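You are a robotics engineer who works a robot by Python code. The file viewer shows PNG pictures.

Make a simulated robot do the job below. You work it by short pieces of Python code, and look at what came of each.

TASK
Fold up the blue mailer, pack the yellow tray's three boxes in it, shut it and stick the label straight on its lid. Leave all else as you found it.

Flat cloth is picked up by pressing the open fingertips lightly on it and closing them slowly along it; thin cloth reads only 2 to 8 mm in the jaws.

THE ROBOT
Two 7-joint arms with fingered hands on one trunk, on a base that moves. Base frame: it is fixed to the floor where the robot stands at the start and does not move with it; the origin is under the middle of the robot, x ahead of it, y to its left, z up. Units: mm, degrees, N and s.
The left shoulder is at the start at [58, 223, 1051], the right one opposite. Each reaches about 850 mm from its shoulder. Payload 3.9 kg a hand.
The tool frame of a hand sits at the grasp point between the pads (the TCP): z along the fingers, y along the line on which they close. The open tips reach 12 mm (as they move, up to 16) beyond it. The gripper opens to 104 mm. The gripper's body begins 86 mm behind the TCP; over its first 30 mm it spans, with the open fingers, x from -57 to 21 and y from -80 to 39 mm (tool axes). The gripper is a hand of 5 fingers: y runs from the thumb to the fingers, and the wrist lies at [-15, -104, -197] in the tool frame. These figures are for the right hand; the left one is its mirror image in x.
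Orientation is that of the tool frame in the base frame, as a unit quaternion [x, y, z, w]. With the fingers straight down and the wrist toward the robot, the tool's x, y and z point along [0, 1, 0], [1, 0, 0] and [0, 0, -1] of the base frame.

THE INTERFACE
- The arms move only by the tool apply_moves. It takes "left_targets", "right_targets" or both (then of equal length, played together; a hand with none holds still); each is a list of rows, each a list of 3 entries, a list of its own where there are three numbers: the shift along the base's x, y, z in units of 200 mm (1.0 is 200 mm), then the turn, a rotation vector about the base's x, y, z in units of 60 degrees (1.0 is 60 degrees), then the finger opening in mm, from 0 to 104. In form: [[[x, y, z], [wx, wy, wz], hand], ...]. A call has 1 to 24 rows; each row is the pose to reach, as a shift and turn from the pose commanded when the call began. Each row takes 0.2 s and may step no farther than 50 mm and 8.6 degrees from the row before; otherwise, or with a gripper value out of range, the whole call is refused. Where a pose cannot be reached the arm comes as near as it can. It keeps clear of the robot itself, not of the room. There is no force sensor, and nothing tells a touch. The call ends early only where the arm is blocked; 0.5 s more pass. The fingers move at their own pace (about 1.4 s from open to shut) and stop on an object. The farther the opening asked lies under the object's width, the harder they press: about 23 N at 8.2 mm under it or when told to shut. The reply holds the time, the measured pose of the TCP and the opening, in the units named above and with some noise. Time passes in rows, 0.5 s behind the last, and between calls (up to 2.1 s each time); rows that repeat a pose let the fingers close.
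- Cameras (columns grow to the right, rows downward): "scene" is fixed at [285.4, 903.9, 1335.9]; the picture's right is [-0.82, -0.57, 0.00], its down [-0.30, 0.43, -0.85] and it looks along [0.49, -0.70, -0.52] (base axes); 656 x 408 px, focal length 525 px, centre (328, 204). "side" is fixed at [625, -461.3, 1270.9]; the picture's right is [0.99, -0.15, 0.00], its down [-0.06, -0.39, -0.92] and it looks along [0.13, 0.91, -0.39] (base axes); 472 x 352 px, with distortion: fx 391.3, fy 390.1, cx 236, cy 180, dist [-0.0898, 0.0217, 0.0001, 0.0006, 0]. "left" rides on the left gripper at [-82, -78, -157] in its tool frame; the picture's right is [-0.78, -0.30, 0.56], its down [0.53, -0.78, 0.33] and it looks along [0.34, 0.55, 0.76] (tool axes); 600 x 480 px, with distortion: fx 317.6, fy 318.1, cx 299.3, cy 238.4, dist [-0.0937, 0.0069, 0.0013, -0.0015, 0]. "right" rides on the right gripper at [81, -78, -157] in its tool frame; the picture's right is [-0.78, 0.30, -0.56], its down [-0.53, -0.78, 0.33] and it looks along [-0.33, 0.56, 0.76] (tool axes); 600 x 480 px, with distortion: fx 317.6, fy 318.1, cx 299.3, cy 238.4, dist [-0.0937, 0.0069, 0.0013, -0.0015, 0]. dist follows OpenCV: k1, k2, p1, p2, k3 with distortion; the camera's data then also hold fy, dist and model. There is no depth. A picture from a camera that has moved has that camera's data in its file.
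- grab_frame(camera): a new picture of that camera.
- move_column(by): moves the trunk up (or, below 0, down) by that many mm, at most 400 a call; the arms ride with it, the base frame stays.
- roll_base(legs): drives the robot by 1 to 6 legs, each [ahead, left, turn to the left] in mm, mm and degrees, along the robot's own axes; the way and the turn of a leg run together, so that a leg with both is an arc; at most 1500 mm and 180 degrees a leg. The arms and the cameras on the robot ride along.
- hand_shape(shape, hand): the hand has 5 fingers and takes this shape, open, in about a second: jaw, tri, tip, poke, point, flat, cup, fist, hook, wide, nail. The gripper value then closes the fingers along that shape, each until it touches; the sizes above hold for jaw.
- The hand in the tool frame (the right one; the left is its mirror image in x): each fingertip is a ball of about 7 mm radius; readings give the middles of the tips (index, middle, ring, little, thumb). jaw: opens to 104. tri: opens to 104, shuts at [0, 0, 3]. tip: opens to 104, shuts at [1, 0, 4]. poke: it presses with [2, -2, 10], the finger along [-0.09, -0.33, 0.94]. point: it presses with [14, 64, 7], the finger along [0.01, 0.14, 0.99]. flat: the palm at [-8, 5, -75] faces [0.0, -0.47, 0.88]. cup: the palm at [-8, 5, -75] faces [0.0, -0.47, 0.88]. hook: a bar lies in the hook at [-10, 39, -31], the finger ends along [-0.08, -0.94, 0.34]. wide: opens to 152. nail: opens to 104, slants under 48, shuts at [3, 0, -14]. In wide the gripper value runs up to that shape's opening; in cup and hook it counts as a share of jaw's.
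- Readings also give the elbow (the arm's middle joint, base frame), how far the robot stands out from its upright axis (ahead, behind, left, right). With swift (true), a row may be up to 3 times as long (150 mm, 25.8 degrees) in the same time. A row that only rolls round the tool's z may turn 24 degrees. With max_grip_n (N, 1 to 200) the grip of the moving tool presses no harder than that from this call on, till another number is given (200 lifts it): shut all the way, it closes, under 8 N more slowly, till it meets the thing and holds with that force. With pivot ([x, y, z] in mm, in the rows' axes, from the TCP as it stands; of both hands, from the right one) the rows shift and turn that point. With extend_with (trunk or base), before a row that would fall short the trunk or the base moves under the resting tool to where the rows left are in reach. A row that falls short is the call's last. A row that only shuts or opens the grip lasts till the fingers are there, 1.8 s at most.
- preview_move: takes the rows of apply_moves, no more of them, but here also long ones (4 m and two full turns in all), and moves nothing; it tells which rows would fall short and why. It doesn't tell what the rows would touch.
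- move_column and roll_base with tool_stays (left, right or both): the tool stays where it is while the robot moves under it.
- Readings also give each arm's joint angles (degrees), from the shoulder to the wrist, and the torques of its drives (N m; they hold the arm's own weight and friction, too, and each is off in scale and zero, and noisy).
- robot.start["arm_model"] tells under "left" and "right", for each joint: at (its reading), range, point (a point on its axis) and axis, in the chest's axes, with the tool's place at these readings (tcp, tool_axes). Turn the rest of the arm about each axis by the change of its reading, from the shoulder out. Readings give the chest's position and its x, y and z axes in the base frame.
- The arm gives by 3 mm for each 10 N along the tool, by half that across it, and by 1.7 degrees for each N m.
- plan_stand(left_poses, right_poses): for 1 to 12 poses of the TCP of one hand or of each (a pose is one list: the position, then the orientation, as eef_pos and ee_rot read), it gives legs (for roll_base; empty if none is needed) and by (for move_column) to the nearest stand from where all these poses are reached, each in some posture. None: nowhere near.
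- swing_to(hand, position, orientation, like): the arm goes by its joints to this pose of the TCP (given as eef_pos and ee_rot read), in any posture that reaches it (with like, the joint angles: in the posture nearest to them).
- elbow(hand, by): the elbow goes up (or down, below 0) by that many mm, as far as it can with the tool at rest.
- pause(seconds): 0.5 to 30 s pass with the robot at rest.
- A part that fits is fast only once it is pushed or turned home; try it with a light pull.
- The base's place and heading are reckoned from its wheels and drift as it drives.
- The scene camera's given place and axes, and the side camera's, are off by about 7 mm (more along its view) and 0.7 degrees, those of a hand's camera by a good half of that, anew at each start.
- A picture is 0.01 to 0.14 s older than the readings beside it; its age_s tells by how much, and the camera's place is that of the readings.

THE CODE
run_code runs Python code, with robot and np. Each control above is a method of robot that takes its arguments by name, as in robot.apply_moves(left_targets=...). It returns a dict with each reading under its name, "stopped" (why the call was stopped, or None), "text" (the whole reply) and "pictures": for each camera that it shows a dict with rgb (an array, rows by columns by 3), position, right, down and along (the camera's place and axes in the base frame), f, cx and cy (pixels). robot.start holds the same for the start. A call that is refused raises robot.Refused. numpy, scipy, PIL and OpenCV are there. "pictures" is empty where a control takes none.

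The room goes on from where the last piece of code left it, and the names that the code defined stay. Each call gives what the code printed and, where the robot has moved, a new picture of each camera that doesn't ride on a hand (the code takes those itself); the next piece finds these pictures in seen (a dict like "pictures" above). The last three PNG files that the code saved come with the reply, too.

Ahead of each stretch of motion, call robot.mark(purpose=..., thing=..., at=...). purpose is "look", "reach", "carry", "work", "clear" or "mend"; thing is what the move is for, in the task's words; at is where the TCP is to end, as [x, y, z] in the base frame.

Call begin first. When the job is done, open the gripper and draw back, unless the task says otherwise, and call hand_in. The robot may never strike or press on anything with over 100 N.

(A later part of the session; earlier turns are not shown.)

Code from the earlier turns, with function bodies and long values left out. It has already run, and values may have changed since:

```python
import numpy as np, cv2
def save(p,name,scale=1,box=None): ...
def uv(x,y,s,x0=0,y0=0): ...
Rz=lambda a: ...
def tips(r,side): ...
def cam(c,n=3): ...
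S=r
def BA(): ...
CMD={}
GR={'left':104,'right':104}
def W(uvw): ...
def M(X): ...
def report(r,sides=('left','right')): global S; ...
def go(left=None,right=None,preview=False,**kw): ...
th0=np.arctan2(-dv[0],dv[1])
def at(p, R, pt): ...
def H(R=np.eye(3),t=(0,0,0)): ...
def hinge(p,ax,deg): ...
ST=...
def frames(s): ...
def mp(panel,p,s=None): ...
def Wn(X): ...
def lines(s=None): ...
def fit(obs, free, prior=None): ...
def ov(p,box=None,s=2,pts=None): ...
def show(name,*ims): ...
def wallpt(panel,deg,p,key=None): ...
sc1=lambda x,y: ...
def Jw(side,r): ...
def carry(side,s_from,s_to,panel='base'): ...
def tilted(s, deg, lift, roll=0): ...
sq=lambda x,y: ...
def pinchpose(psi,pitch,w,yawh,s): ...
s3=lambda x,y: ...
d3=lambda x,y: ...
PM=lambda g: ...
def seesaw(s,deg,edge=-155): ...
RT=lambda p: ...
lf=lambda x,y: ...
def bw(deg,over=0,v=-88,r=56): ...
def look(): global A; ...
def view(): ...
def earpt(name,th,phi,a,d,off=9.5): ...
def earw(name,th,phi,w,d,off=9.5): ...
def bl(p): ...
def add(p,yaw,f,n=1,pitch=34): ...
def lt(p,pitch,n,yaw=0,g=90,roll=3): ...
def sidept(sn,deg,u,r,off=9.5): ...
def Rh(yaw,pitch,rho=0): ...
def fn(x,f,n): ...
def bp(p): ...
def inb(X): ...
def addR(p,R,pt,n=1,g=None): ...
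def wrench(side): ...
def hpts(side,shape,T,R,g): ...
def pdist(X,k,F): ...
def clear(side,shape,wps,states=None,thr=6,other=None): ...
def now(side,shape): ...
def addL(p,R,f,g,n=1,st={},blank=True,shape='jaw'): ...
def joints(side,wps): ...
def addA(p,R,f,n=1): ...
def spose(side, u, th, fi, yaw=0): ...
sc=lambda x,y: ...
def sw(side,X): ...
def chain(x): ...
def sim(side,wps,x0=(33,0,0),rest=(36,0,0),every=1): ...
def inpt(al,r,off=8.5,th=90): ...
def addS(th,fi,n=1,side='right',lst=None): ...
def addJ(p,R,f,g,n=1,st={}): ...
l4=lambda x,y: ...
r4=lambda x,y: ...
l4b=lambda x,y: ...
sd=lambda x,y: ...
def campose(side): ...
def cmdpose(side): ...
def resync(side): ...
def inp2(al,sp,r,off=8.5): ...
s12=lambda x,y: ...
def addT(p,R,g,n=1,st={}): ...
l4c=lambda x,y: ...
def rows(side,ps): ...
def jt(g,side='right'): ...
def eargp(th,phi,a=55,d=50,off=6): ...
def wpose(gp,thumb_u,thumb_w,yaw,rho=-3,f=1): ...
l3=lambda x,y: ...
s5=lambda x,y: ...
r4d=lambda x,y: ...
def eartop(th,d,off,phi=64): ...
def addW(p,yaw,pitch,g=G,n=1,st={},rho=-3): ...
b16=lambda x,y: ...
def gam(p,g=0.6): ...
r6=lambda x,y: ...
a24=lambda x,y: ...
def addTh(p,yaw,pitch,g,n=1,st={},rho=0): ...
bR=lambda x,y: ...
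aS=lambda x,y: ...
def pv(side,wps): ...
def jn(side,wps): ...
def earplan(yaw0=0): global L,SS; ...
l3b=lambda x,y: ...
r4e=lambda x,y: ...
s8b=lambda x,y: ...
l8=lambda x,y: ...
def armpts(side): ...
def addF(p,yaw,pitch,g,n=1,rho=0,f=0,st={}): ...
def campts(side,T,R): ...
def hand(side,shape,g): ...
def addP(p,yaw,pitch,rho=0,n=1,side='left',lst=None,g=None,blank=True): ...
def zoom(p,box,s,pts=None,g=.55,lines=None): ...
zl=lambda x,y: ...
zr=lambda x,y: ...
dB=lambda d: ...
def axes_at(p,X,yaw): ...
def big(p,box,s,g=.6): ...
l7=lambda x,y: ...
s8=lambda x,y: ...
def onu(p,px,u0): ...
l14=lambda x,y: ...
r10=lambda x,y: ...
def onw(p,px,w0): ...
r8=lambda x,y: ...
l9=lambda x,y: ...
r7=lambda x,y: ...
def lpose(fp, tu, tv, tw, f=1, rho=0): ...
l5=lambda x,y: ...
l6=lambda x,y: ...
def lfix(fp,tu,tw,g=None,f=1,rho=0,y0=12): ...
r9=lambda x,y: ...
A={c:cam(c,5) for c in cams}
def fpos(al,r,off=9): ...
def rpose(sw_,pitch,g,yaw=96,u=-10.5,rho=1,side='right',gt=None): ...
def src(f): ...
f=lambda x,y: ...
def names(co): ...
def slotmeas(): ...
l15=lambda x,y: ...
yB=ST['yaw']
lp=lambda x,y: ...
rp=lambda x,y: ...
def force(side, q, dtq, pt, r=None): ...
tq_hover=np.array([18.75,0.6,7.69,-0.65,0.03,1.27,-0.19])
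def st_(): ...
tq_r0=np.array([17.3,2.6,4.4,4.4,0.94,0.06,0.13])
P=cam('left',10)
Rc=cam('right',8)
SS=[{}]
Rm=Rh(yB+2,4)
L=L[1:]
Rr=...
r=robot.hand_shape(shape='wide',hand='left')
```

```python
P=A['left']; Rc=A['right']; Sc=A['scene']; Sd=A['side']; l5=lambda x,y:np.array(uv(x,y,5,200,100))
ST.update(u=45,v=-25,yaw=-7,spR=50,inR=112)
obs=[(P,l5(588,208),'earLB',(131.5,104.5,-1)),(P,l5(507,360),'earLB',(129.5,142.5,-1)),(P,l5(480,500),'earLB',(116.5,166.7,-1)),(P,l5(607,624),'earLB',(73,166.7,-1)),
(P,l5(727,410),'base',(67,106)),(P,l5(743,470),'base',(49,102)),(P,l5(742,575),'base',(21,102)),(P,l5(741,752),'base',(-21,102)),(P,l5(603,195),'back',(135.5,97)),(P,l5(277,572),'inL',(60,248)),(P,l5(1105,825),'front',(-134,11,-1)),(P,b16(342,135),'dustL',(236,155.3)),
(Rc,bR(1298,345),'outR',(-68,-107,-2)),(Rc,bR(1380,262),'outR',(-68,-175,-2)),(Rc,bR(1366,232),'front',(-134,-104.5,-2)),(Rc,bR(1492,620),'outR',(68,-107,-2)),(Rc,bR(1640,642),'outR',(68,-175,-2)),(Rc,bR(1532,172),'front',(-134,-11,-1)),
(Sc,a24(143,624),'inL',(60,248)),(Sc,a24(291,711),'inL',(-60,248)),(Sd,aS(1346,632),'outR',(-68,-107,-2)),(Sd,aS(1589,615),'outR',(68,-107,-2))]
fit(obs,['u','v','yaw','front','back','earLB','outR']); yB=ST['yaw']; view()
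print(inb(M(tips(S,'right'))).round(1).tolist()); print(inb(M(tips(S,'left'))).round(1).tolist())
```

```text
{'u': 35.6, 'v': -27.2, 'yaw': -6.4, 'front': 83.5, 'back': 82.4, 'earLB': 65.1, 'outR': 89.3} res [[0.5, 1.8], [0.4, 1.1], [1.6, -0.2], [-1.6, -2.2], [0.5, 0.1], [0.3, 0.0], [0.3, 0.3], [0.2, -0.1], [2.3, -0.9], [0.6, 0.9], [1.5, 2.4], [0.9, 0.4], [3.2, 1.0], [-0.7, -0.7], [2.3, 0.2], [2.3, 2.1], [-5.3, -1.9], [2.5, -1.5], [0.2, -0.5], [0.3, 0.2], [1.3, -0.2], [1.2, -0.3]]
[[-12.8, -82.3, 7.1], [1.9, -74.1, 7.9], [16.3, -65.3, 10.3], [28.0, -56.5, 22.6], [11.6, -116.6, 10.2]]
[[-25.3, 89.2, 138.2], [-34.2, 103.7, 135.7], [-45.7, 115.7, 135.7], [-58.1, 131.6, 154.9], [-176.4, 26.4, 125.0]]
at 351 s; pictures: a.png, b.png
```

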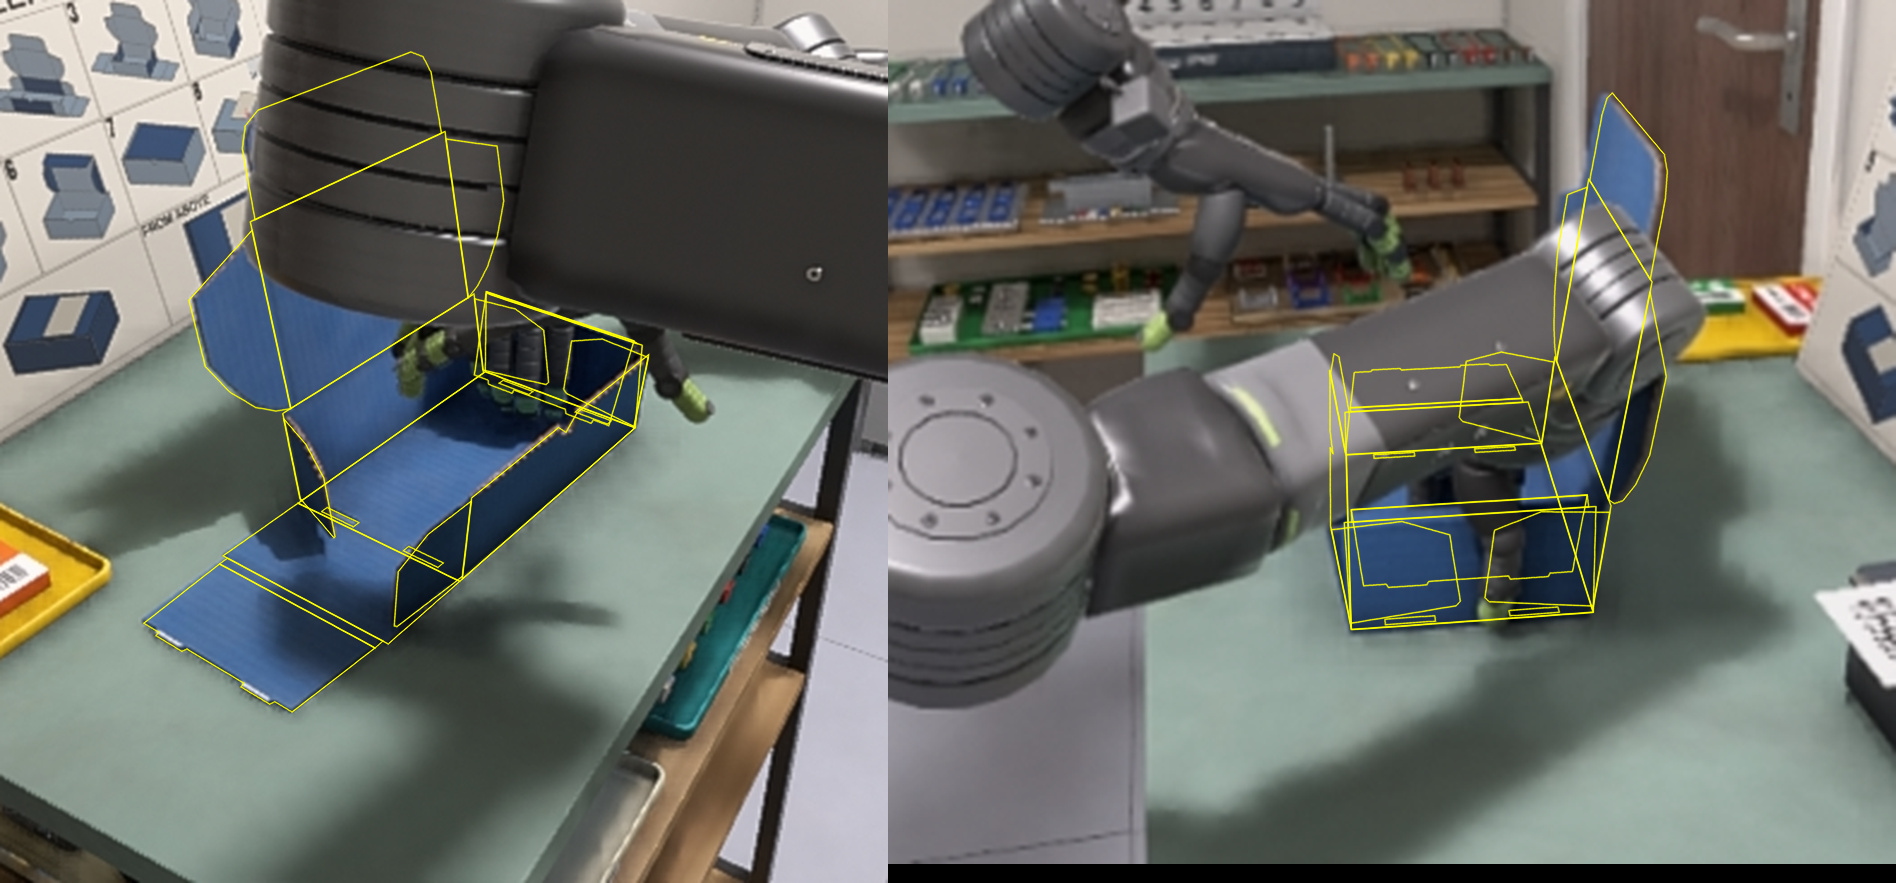

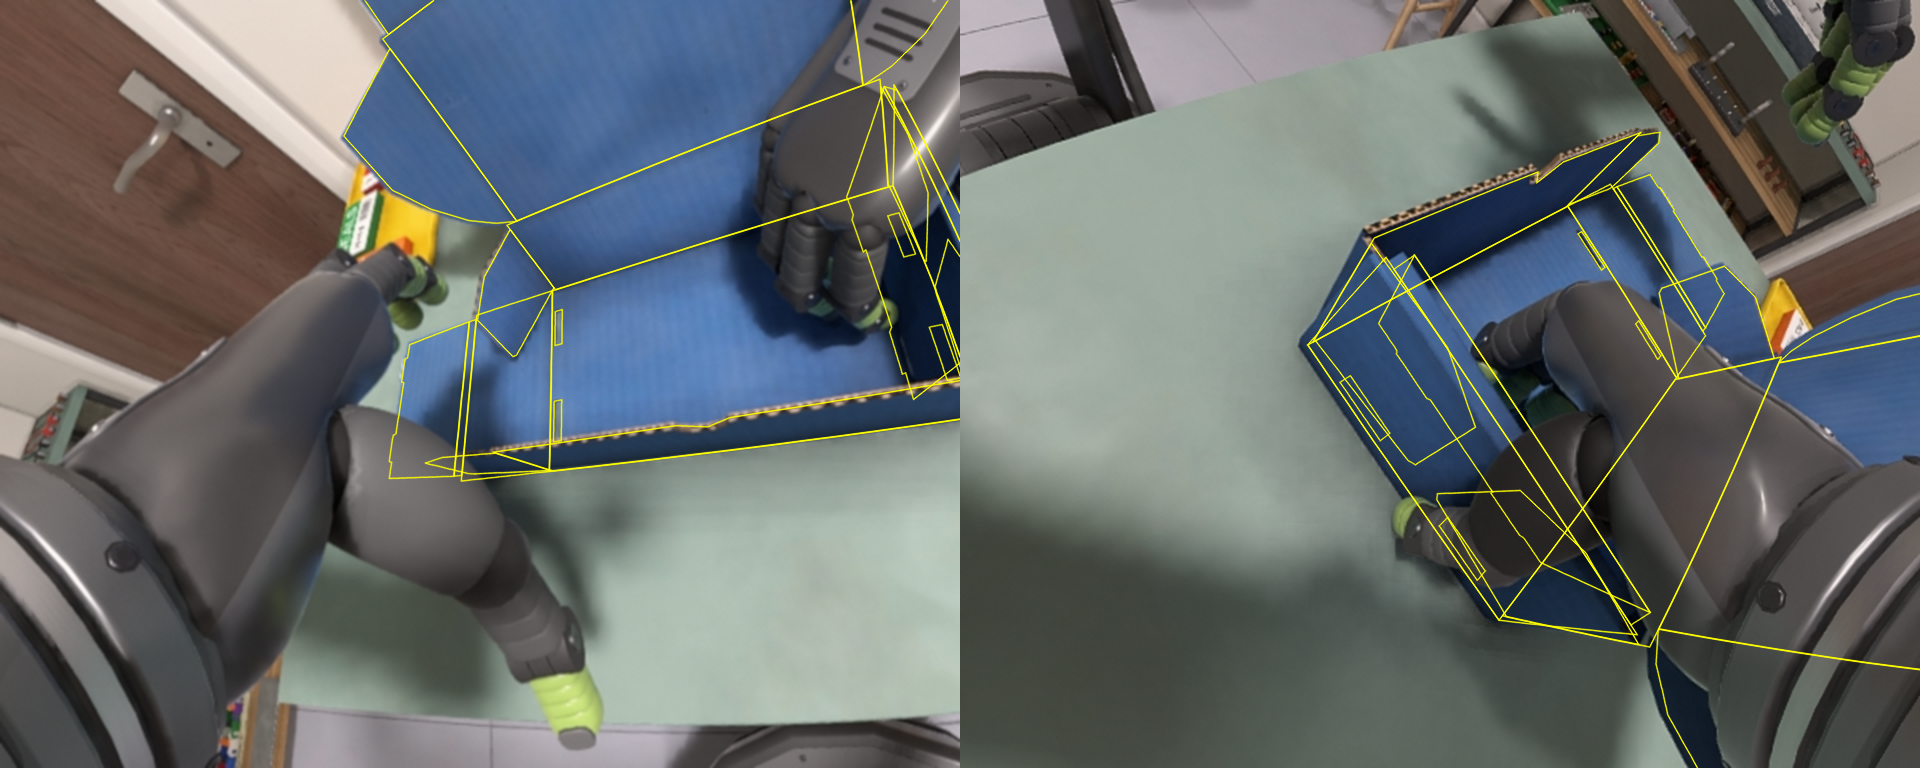

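```python
Tc,Rc_=CMD['right']; ti=jt(28,'right')[0]; pI=M(Tc+Rc_@ti); print(inb(pI))
Rr=[]
for yw,pt_,rh in((113,-3,-7),(104,-4,-8),(96,-5,-7)):
    R=Rh(yB+yw,pt_,rh); Rr.append((at(pI+[0,0,2],R,ti),R,28,1)); print(inb(Rr[-1][0]+jt(28)@(Rz(th0).T@R).T).round(1).tolist())
clear('right','jaw',Rr,None,thr=6)
e0=ST['earLB']; b0=ST['back']; G=125
h=lfix(eartop(b0,29,15,e0),-87,58,y0=6)
L=[(h[0]+dB([-12,0,30]),h[1],G,1),(h[0]+dB([-3,0,4]),h[1],G,2)]
clear('left','jaw',L,None,thr=12,other=armpts('right')); go(left=L,right=Rr,preview=True)
```

```text
[[-14.14 -83.12  -3.72]]
[[-14.1, -83.1, -1.7], [1.4, -76.5, 0.1], [15.4, -69.3, 6.0], [27.0, -62.9, 21.5], [7.7, -120.4, 2.2]]
[[-14.1, -83.1, -1.7], [2.2, -79.1, 0.4], [17.0, -74.1, 6.5], [29.2, -69.4, 22.3], [1.4, -123.4, 3.1]]
[[-14.1, -83.1, -1.7], [2.7, -81.4, 0.1], [18.1, -78.4, 5.9], [31.1, -75.2, 21.4], [-4.3, -125.1, 3.7]]
0 wp 0 {'base': (-6.9, 'm2'), 'outR': (2.6, 't2'), 'spR': (4.2, 't1'), 'inR': (-3.0, 'i2'), 'dustR': (3.6, 'wrist'), 'table': (-7.0, 'i2')}
1 wp 0 {'base': (-7.7, 'm2'), 'outR': (3.4, 't2'), 'spR': (3.0, 'palm'), 'inR': (-3.4, 'i2'), 'table': (-7.0, 'i2')}
2 wp 1 {'base': (-7.3, 'i2'), 'outR': (4.4, 't2'), 'spR': (3.2, 'palm'), 'inR': (-3.3, 'i2'), 'table': (-6.7, 'i2')}
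3 wp 1 {'base': (-7.3, 'i2'), 'outR': (5.9, 't2'), 'spR': (4.1, 'palm'), 'inR': (-3.0, 'i2'), 'table': (-6.7, 'i2')}
4 wp 2 {'base': (-7.3, 'i2'), 'spR': (5.3, 'palm'), 'inR': (-2.7, 'i2'), 'table': (-6.7, 'i2')}
yaw 4.0 pitch 9.5 [[53.4, 100.2, 80.9], [52.6, 117.6, 79.7], [51.4, 133.5, 83.3], [-84.1, 97.3, 58.4]]
0 wp 0 {}
1 wp 0 {}
2 wp 0 {}
3 wp 1 {'front': (9.6, 't2')}
4 wp 1 {'front': (1.7, 't2'), 'earLF': (4.6, 't2'), 'earLB': (10.8, 'm2')}
5 rows: every row is in reach
left fingertips at the last pose, as now bent (base frame): [[768.0, 399.0, 921.0], [768.0, 416.0, 920.0], [764.0, 432.0, 922.0], [756.0, 451.0, 943.0], [604.0, 397.0, 893.0]]
right fingertips at the last pose, as now bent (base frame): [[688.0, 217.0, 820.0], [705.0, 218.0, 822.0], [720.0, 221.0, 828.0], [733.0, 225.0, 842.0], [697.0, 175.0, 826.0]]
at 351 s; pictures: scene, side
```

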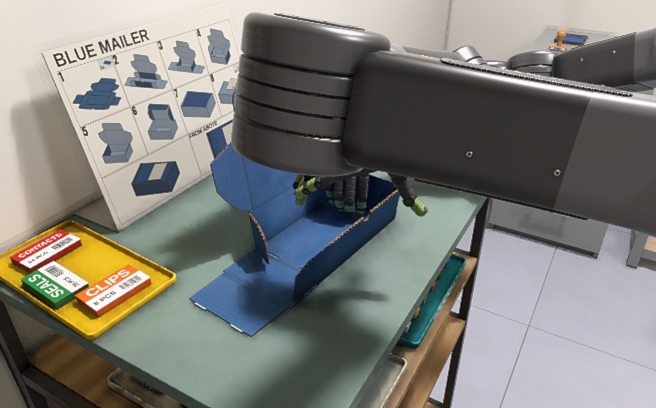

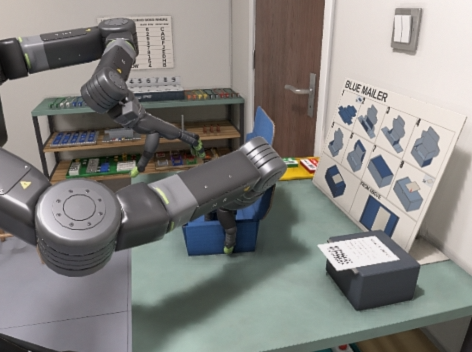

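```python
G=128
h=lfix(eartop(b0,29,15,e0),-90,58,y0=6)
L=[(h[0]+dB([-12,0,30]),h[1],G,3),(h[0]+dB([-2,0,3]),h[1],G,2)]
robot.mark(purpose='reach',thing='blue mailer: front wall and left back ear',at=W(L[-1][0]).tolist())
r=go(left=L,right=Rr); print(inb(M(tips(S,'right'))).round(1).tolist()); print(inb(M(tips(S,'left'))).round(1).tolist())
look(); P=A['left']; Sc=A['scene']
pts=[tips(S,'left')[1]]+[W(bp(eartop(b0,d,0,e0))) for d in (0,30,38)]
show('z.png',zoom(P,(220,120,380,300),6,pts))
```

```text
yaw 4.0 pitch 9.3 [[53.3, 100.1, 80.9], [52.6, 117.6, 79.7], [51.4, 133.3, 83.2], [-87.1, 97.1, 58.4]]
left tcp [29.2  76.87 69.51] err [-0.5   1.14  0.23] 0.4deg g 126.9 q [  96.   30. -114.  110.   35.  -67.   99.] tq [16.95, -0.09, 7.05, 0.07, -0.78, -0.03, -0.15]
   tips [[96.0, 68.5, 84.7], [97.9, 85.2, 84.4], [100.8, 101.1, 87.9], [93.0, 118.0, 106.8], [-37.9, 79.3, 63.2]]
right tcp [  18.84 -126.48   15.31] err [ 1.37  2.36 10.79] 0.9deg g 24.8 q [ 55.  35. -55.  86.  80. -72. -54.] tq [6.53, 4.27, 0.75, 1.75, -0.85, -0.06, 0.04]
   tips [[13.2, -107.9, 10.1], [30.1, -106.1, 11.9], [46.5, -104.6, 16.4], [59.1, -101.5, 30.4], [17.5, -145.0, 13.5]]
  >> left joints allow a turn about the tool's z of: [50.0, -110.0]
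  >> right joints allow a turn about the tool's z of: [170.0, -130.0]
[[-13.3, -82.8, 10.1], [3.3, -79.1, 11.9], [19.4, -75.7, 16.4], [31.5, -71.2, 30.4], [-4.9, -119.1, 13.5]]
[[49.4, 101.8, 84.7], [49.4, 118.6, 84.4], [50.5, 134.8, 87.9], [40.9, 150.6, 106.8], [-85.0, 97.7, 63.2]]
at 352 s; pictures: scene, side, a.png, b.png, z.png
```

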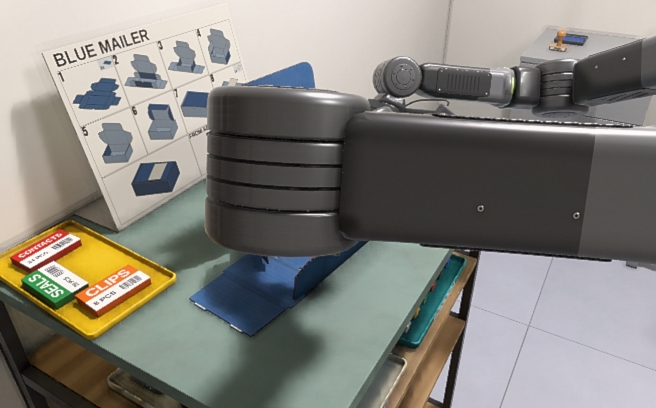

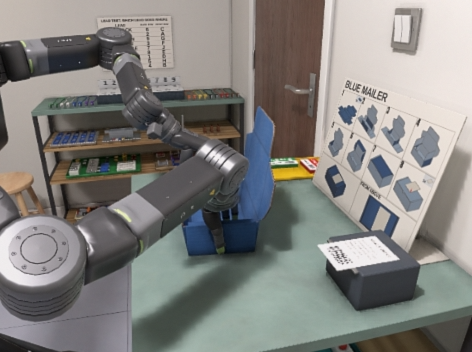

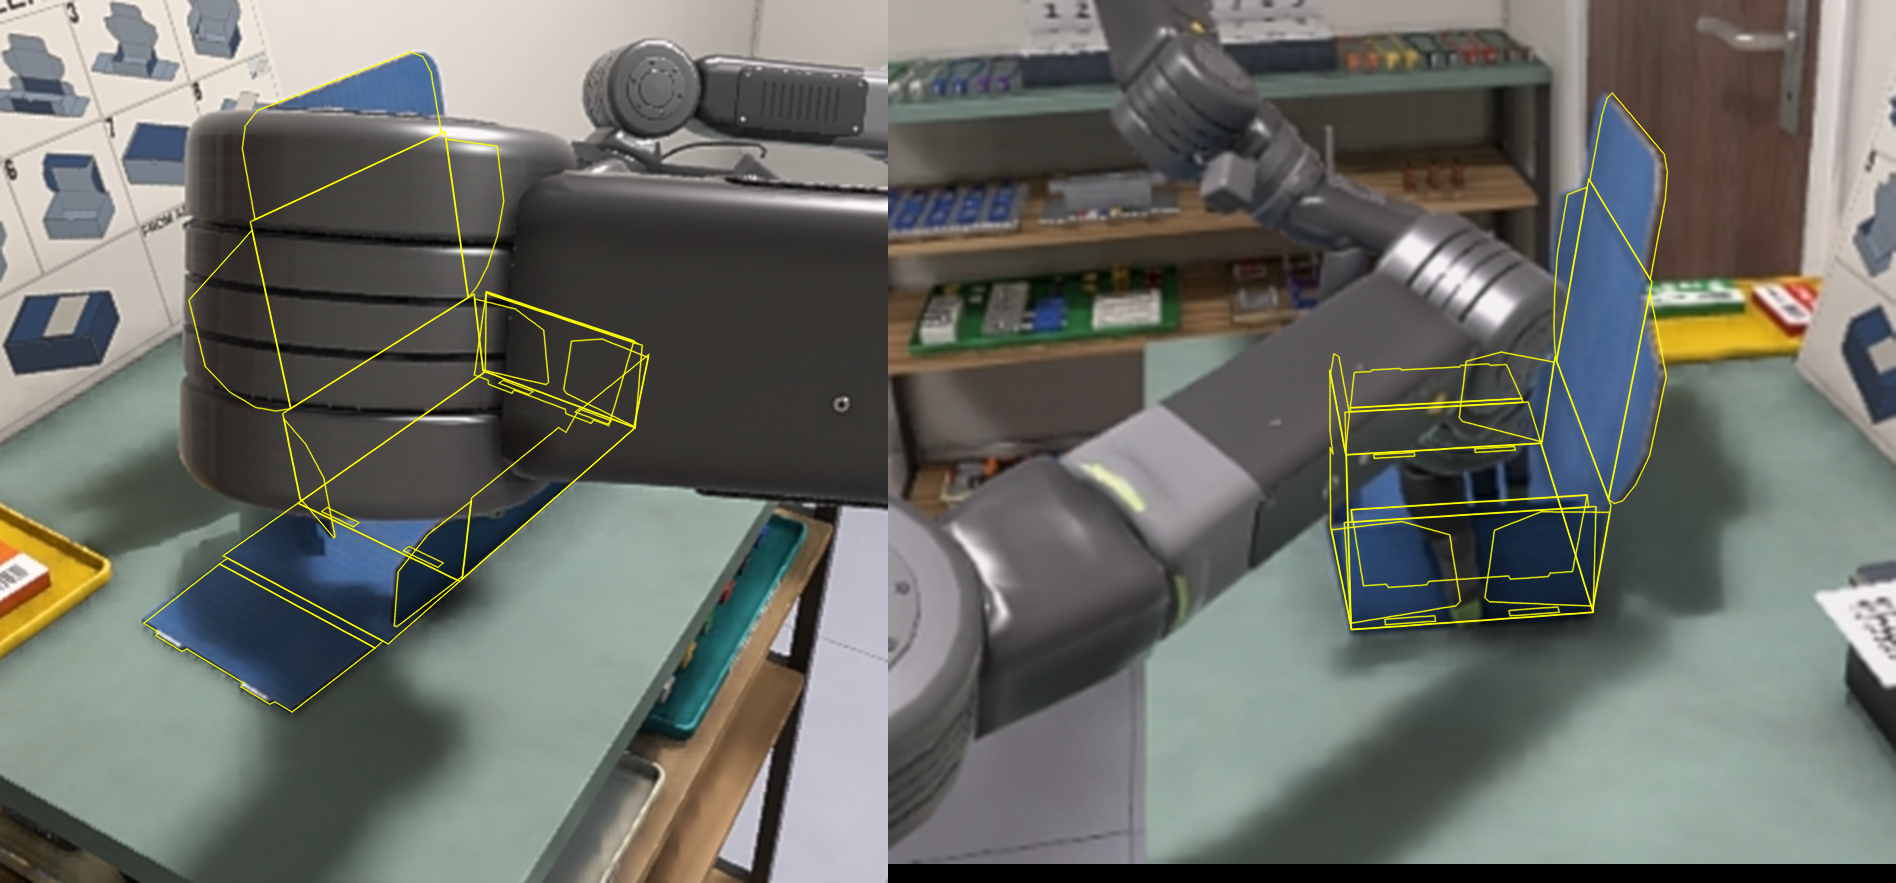

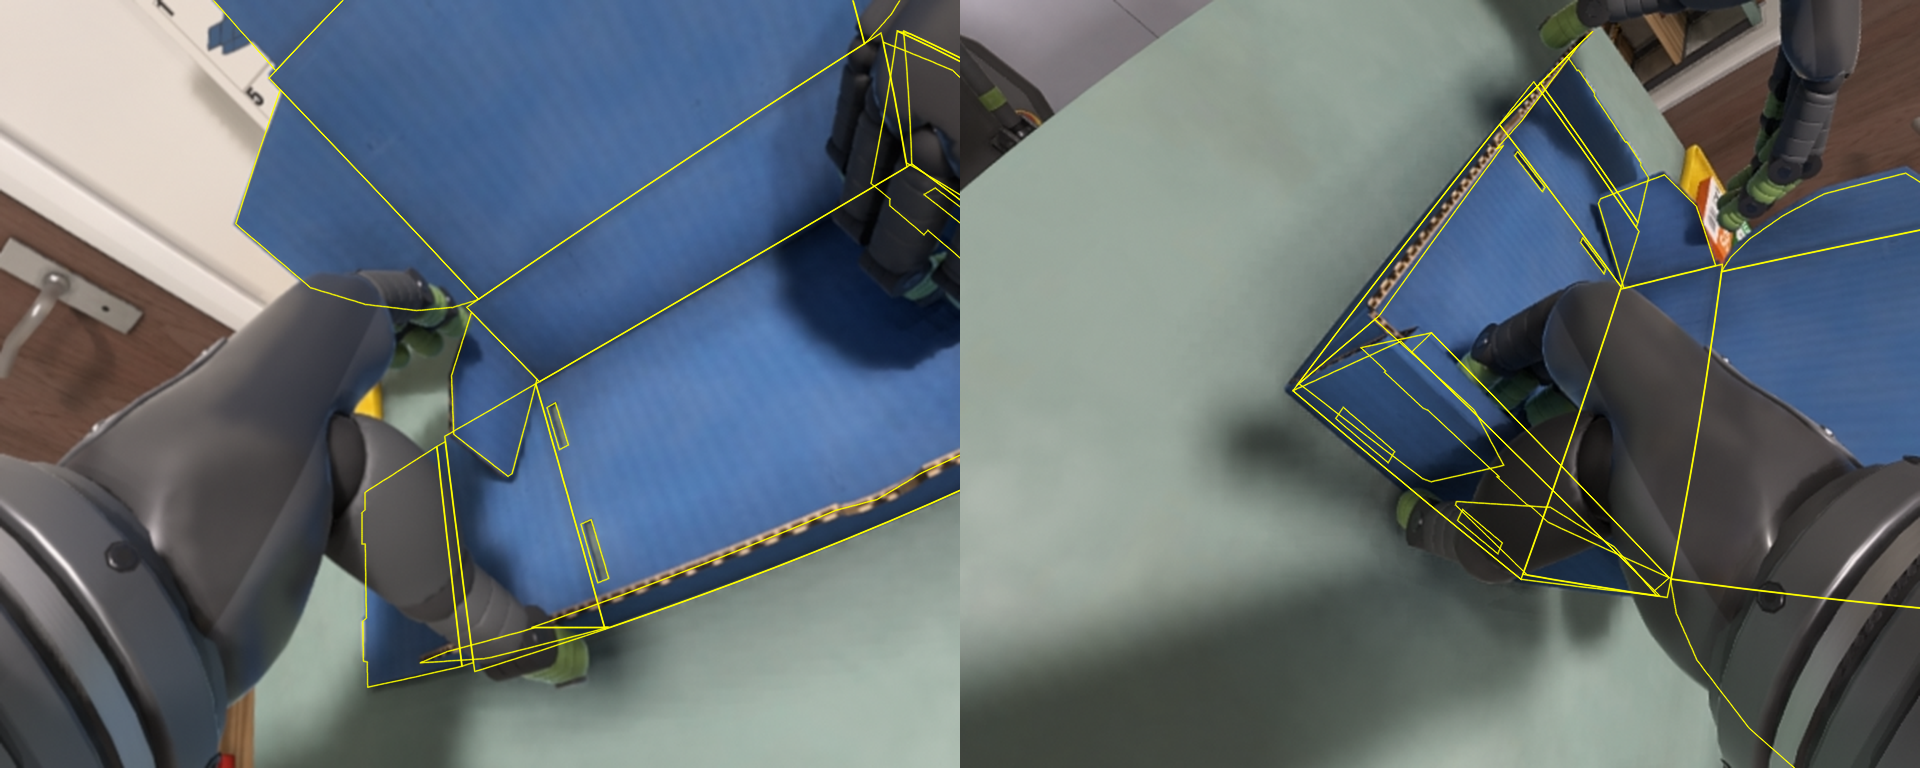

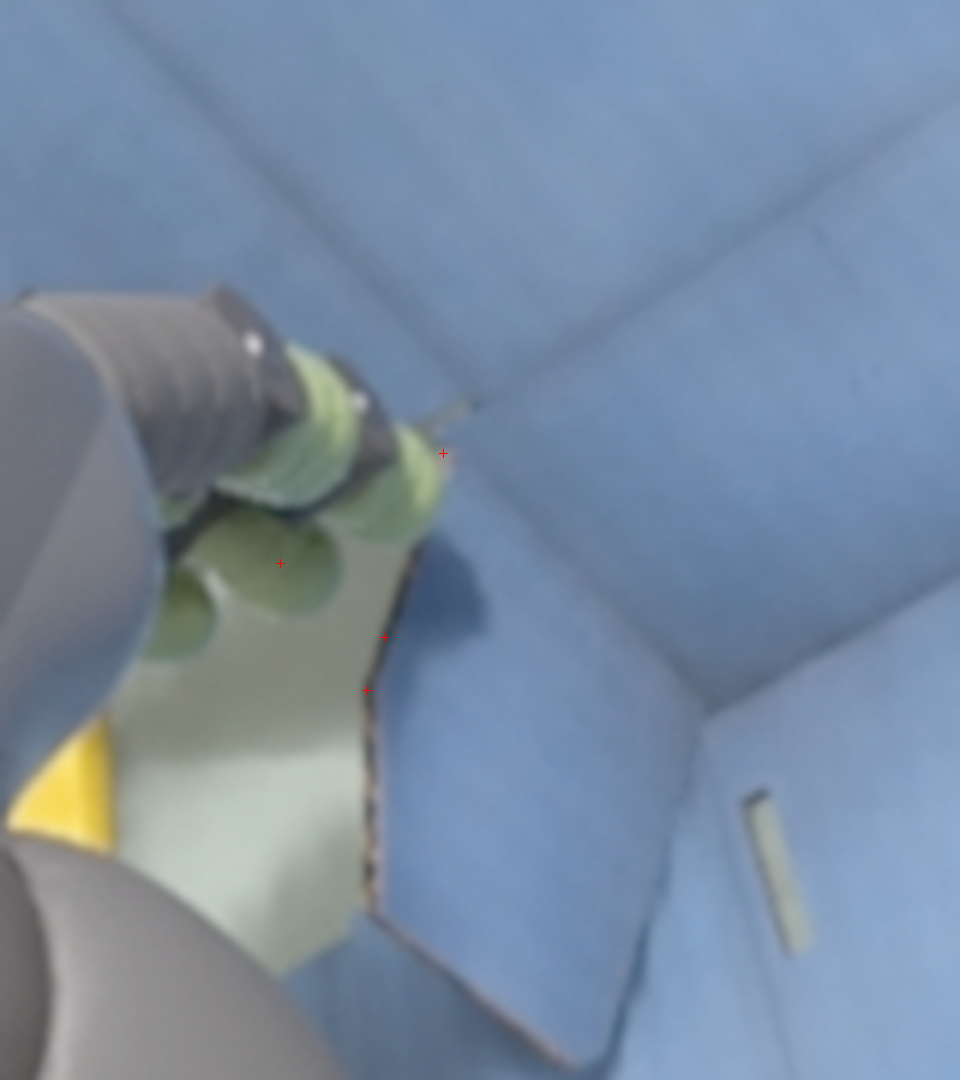

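```python
L=[]
for th,off,tu,tw,y0 in((b0,7,-88,50,6),(b0+1.5,3.5,-87,47,12),(86.5,2,-85,44,18),(89,1,-82,41,22),(90.5,0.5,-78,38,26),(91,0,-74.5,36,30)):
    L.append(lfix(eartop(th,30,off,e0)+[0,-0.5,0],tu,tw,y0=y0)+(1,))
L.append((None,None,None,1))
robot.mark(purpose='work',thing='blue mailer: hold the front and back walls upright',at=W(L[-2][0]).tolist())
r=go(left=L); print(inb(M(tips(S,'right'))).round(1).tolist()); print(inb(M(tips(S,'left'))).round(1).tolist())
ST.update(back=90,front=90); look()
```

```text
yaw 6.4 pitch 9.6 [[52.1, 100.1, 73.0], [50.6, 117.5, 71.9], [48.7, 133.2, 75.3], [-88.0, 91.3, 50.0]]
yaw 12.2 pitch 9.2 [[51.6, 100.4, 69.1], [48.3, 117.5, 67.9], [44.9, 132.9, 71.4], [-87.0, 77.3, 47.0]]
yaw 18.4 pitch 9.4 [[50.2, 100.8, 66.6], [45.2, 117.5, 65.4], [40.1, 132.4, 68.9], [-85.0, 63.0, 44.0]]
yaw 23.8 pitch 9.8 [[48.9, 101.4, 64.5], [42.3, 117.5, 63.4], [35.8, 131.9, 66.8], [-82.0, 51.0, 41.0]]
yaw 28.1 pitch 10.5 [[48.5, 101.9, 63.3], [40.7, 117.5, 62.2], [33.1, 131.3, 65.6], [-78.0, 42.0, 38.0]]
yaw 30.9 pitch 11.0 [[48.7, 102.3, 62.6], [40.1, 117.5, 61.4], [31.9, 130.9, 64.9], [-74.5, 36.4, 36.0]]
left tcp [29.2  47.57 50.21] err [-1.8   1.05  4.25] 0.7deg g 127.5 q [  90.   14. -111.   99.   40.  -91.  120.] tq [15.67, -1.17, 5.7, -0.85, -0.54, 0.63, 0.17]
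   tips [[93.7, 70.9, 69.8], [87.2, 86.0, 67.1], [81.6, 101.1, 71.4], [66.4, 112.3, 89.9], [-35.8, 19.9, 41.9]]
right tcp [  17.9  -127.01   15.41] err [ 0.42  1.84 10.89] 0.9deg g 26.6 q [ 55.  35. -55.  86.  80. -72. -54.] tq [6.76, 2.82, -0.3, 3.28, -0.17, -0.27, 0.16]
   tips [[13.1, -107.4, 8.6], [29.2, -106.7, 12.0], [45.6, -105.2, 16.6], [58.1, -102.2, 30.7], [17.7, -149.2, 13.8]]
  >> left joints allow a turn about the tool's z of: [90.0, -80.0]
[[-13.4, -82.2, 8.6], [2.5, -79.7, 12.0], [18.6, -76.4, 16.6], [30.7, -72.0, 30.7], [-4.3, -123.2, 13.8]]
[[46.8, 103.9, 69.8], [38.6, 118.2, 67.1], [31.3, 132.6, 71.4], [15.0, 142.1, 89.9], [-76.3, 38.8, 41.9]]
at 354 s; pictures: scene, side, a.png, b.png
```

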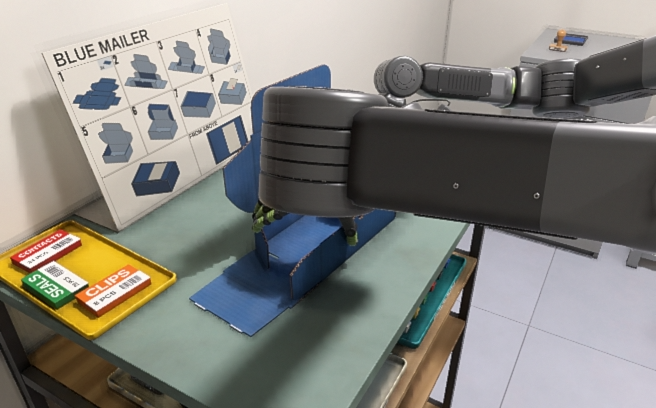

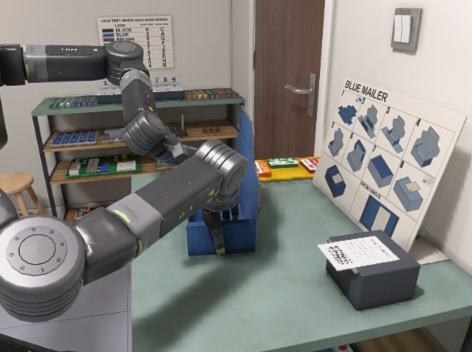

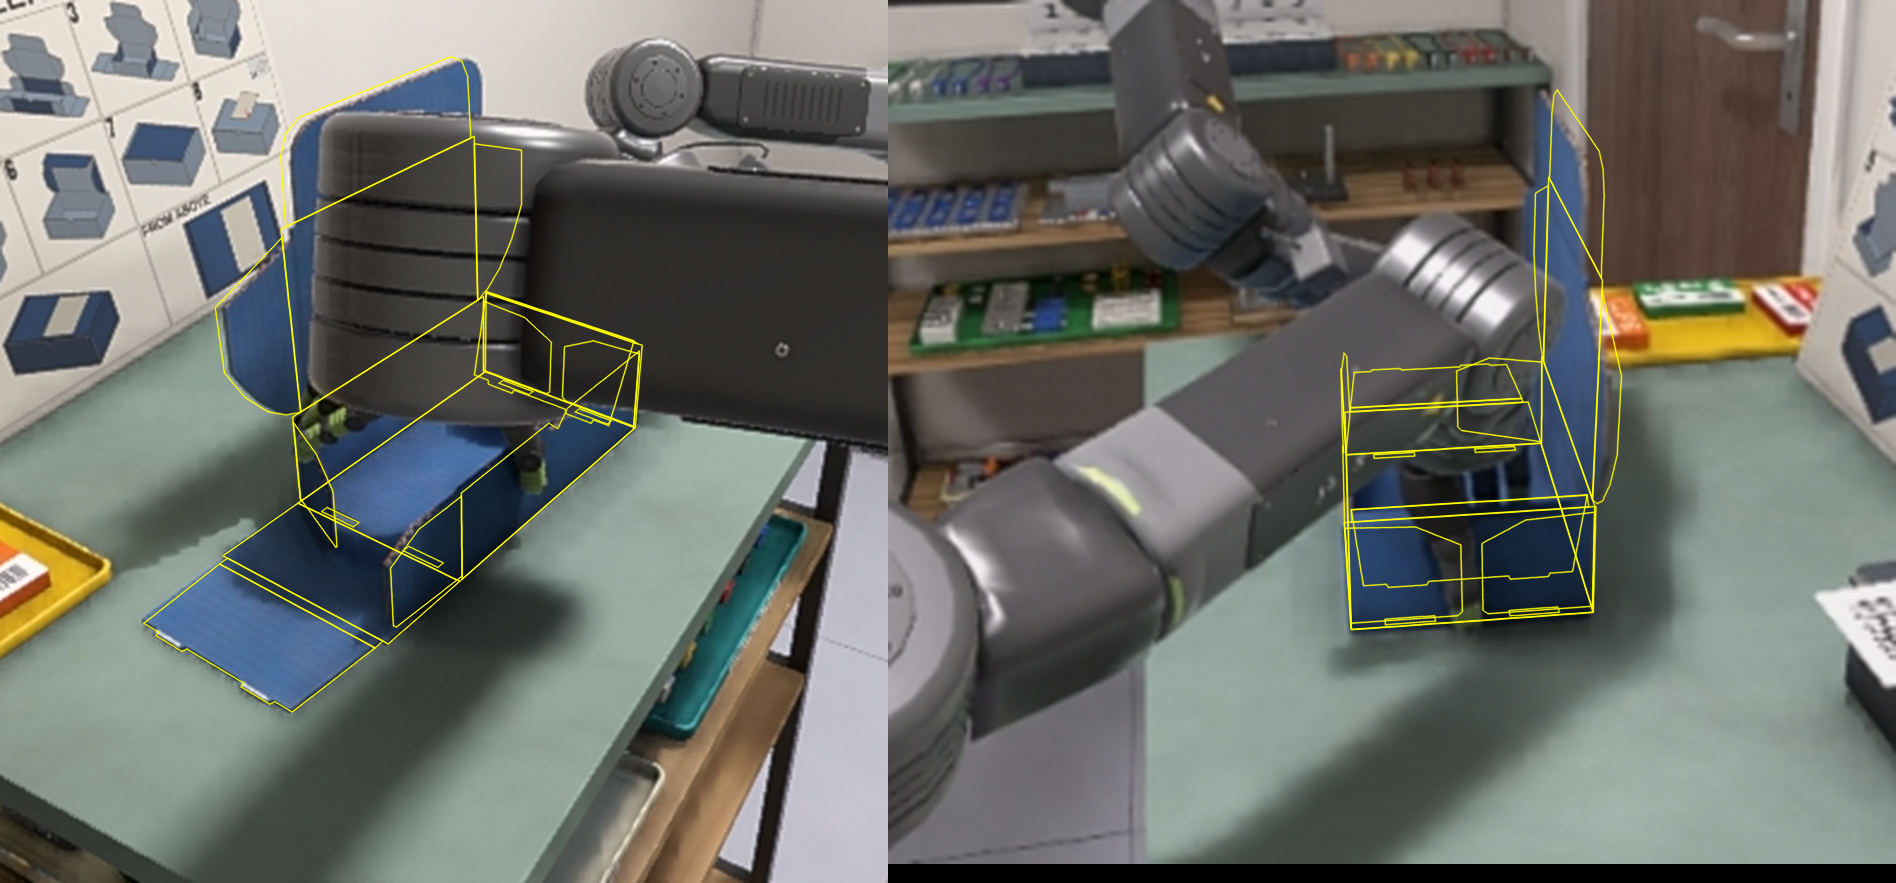

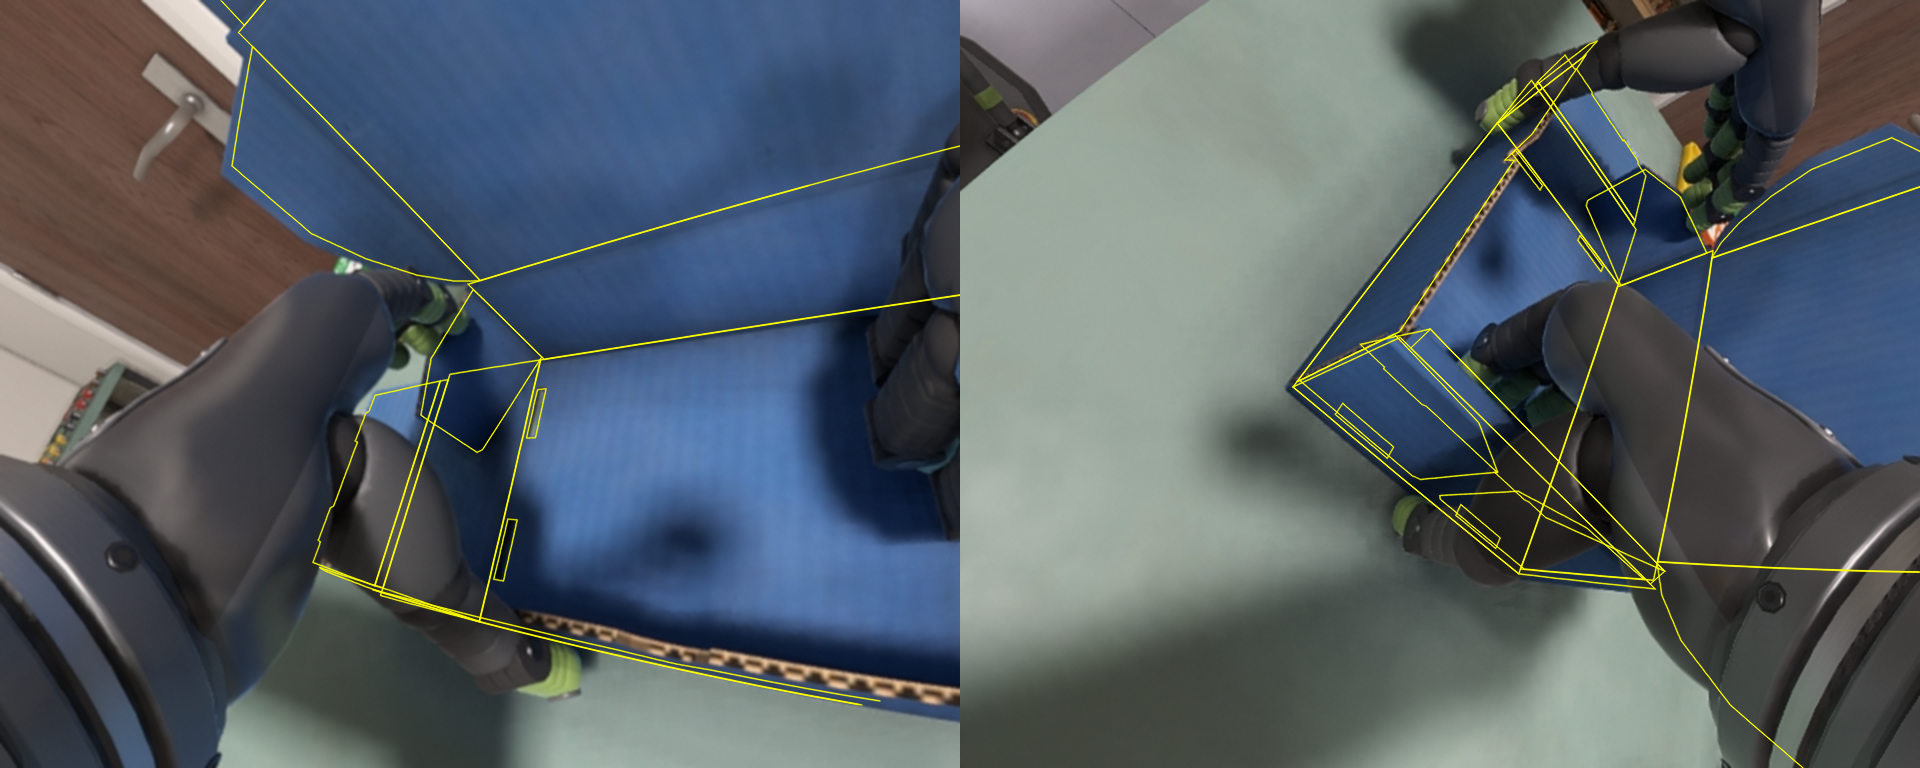

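```python
Rr=[rpose([26,9],-5,21,u=-5.3,yaw=95,rho=-4)+(1,),rpose([22.5,21],-4,17,u=-5.3,yaw=94,rho=0)+(1,),rpose([17,29],-3,9,u=-5.3,yaw=93,rho=1)+(1,),rpose([12.5,29.5],-3,0,gt=4,u=-5.3,yaw=93,rho=1)+(1,),(None,None,0,3)]
robot.mark(purpose='work',thing='blue mailer: press the right inner wall out against the ears',at=W(Rr[-2][0]).tolist())
r=go(right=Rr); print(S['right_fingertips']); print(sw('right',M(tips(S,'right'))).round(1).tolist(),inb(M(tips(S,'left'))).round(1).tolist())
tq_r0=np.array(S['right_joint torques'])
Rc0=cam('right',8); Sd0=cam('side',10); P=cam('left',4)
show('c.png',zoom(Rc0,(245,180,325,260),11,g=.5),zoom(Sd0,(180,205,265,265),11,g=.5))
```

```text
g 21 f [26  9] tips [[25.3, 9.5], [26.7, 10.5], [29.5, 15.5], [-9.9, 14.0]]
g 17 f [22.5 21. ] tips [[21.9, 22.1], [23.1, 21.9], [25.5, 25.8], [-9.4, 25.3]]
g 9 f [17 29] tips [[16.6, 30.2], [17.4, 29.8], [19.5, 33.5], [-7.0, 32.3]]
g 0 f [12.5 29.5] tips [[12.1, 30.7], [12.9, 30.3], [15.0, 34.0], [-6.5, 32.6]]
left tcp [31.25 47.99 50.61] err [0.25 1.48 4.65] 0.9deg g 127.4 q [  91.   14. -111.  100.   40.  -91.  120.] tq [13.81, -0.65, 4.51, -0.99, 0.06, 0.52, -0.04]
   tips [[95.9, 70.9, 70.1], [90.9, 86.3, 67.8], [84.0, 101.2, 71.7], [68.9, 112.6, 90.2], [-35.4, 18.6, 40.9]]
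right tcp [  17.54 -127.68   31.61] err [ 0.62  1.45 -2.38] 0.2deg g 8.9 q [ 58.  33. -54.  81.  85. -78. -50.] tq [17.03, 2.84, 5.73, 5.37, 1.32, 0.08, 0.22]
   tips [[8.9, -116.8, 27.3], [28.7, -119.6, 28.9], [45.6, -122.1, 30.6], [61.1, -121.4, 41.7], [15.9, -136.4, 31.1]]
  >> right joints allow a turn about the tool's z of: [120.0, -120.0]
[[9.2, 10.6, 3.9], [-10.7, 8.9, 2.1], [-27.7, 7.3, 0.2], [-42.9, 8.4, -11.2], [1.1, -8.8, 1.0]]
[[15.0, 28.3], [14.4, 29.9], [13.8, 31.6], [16.2, 42.7], [-3.8, 32.1]] [[49.0, 104.2, 70.1], [42.3, 118.9, 67.8], [33.8, 132.9, 71.7], [17.5, 142.6, 90.2], [-75.7, 37.6, 40.9]]
at 356 s; pictures: scene, side, c.png
```

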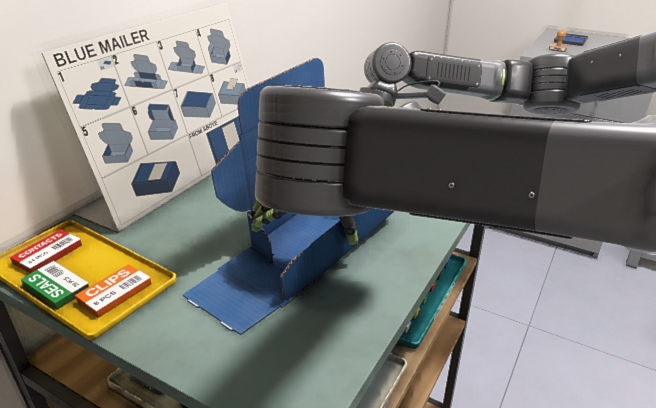

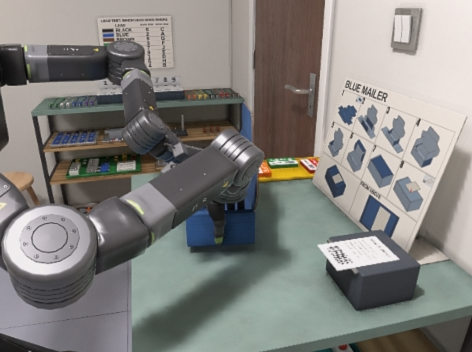

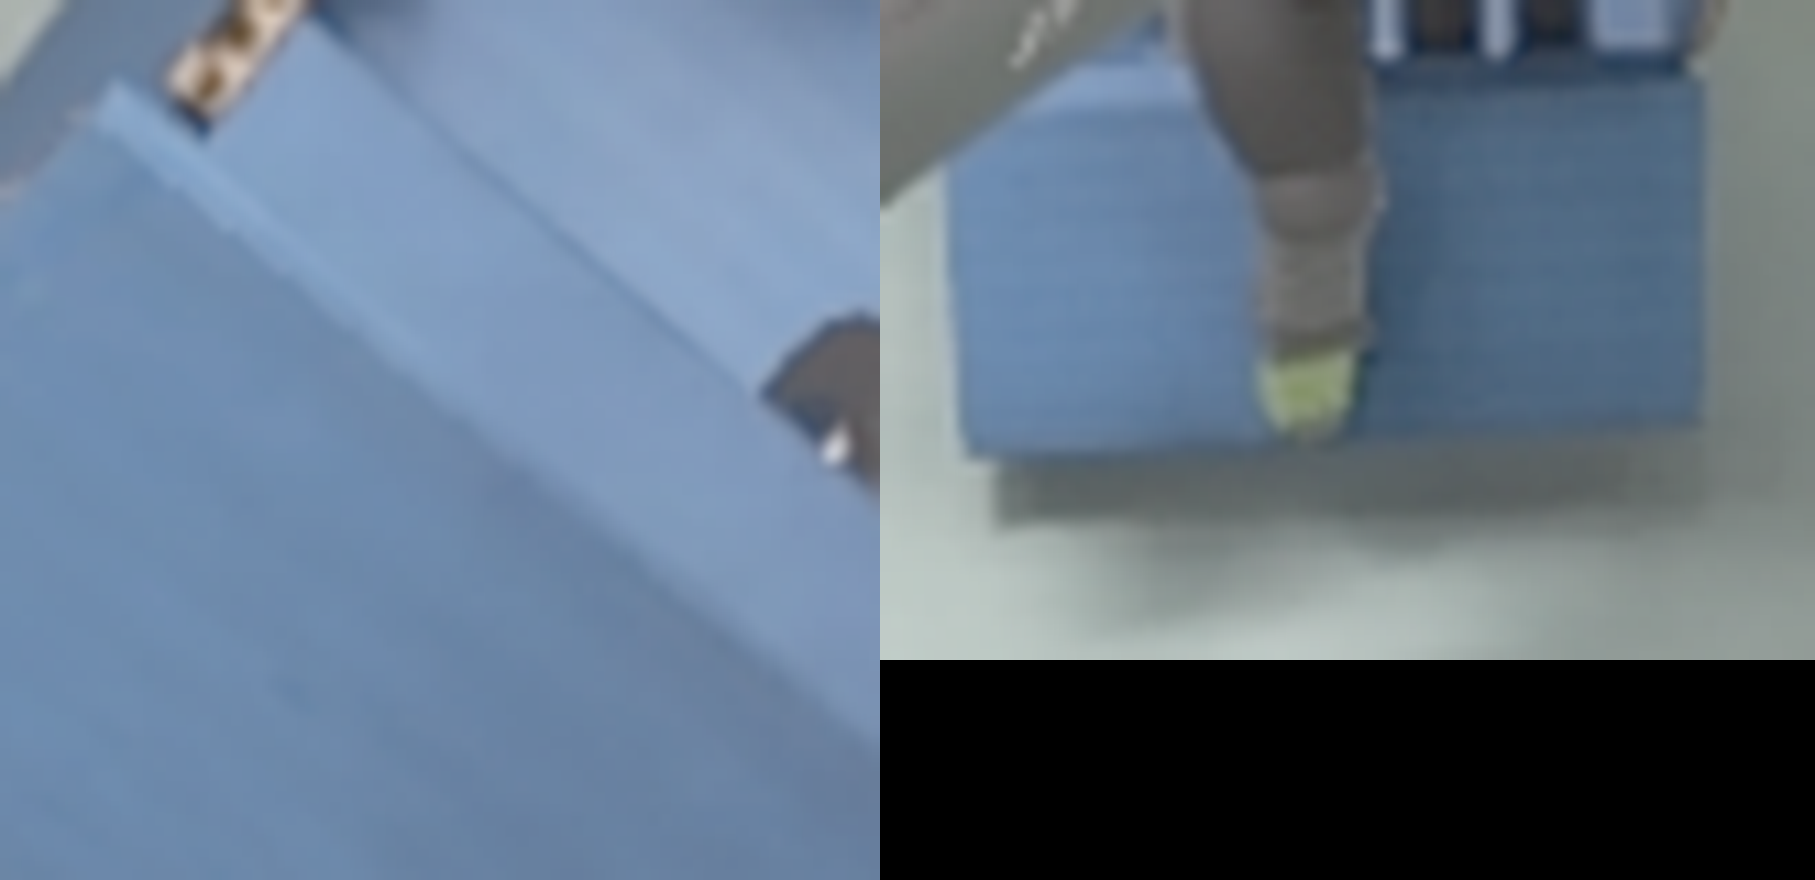

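```python
T0=M(CMD['right'][0])
Rr=[(T0+dB([0,0,-16]),None,0,2),(T0+dB([0,-2.5,-27]),None,0,1),(T0+dB([0,-6,-37]),None,0,1),(None,None,0,2)]
robot.mark(purpose='work',thing='blue mailer: press the right inner wall down into its slots',at=W(Rr[-2][0]).tolist())
r=go(right=Rr); print(S['right_fingertips']); print(sw('right',M(tips(S,'right'))).round(1).tolist(),inb(M(tips(S,'left'))).round(1).tolist())
print('right F',force('right',S['right_joint angles'],np.array(S['right_joint torques'])-tq_r0,[0,0,3]))
Rc=cam('right',8); Sd=cam('side',10)
show('c.png',zoom(Rc,(235,170,315,250),11,g=.5),zoom(Sd,(180,205,265,265),11,g=.5))
```

```text
left tcp [30.4  47.46 49.41] err [-0.6   0.95  3.45] 1.0deg g 128.1 q [  90.   13. -111.   99.   40.  -91.  120.] tq [14.73, -0.17, 5.47, 0.28, 0.36, 0.03, -0.22]
   tips [[94.7, 70.9, 69.3], [87.6, 86.5, 66.8], [82.5, 101.1, 70.9], [67.2, 112.3, 89.4], [-33.9, 18.2, 39.6]]
right tcp [  17.32 -129.06   11.81] err [ 1.07  6.02 14.82] 1.0deg g 9.3 q [ 55.  33. -53.  79.  85. -76. -54.] tq [3.41, 6.63, -2.49, -0.6, -2.23, -0.66, -0.08]
   tips [[13.4, -119.4, 8.6], [28.7, -120.2, 10.5], [45.4, -123.4, 10.3], [60.7, -122.6, 22.5], [16.6, -137.9, 10.9]]
  >> right joints allow a turn about the tool's z of: [120.0, -120.0]
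[[4.4, 9.6, 2.8], [-10.9, 9.5, 0.9], [-27.7, 7.3, 1.1], [-42.9, 8.4, -11.2], [0.2, -8.8, 1.3]]
[[12.9, 9.6], [13.8, 11.5], [12.5, 11.3], [15.0, 23.5], [-5.1, 11.9]] [[47.8, 104.0, 69.3], [39.0, 118.8, 66.8], [32.3, 132.7, 70.9], [15.9, 142.1, 89.4], [-74.1, 37.4, 39.6]]
right F (array([-4.2,  2.5, 30. ]), array([-0.5,  0.3,  0.5,  0.6, -0. ,  0.2,  0.1]))
at 358 s; pictures: scene, side, c.png
```

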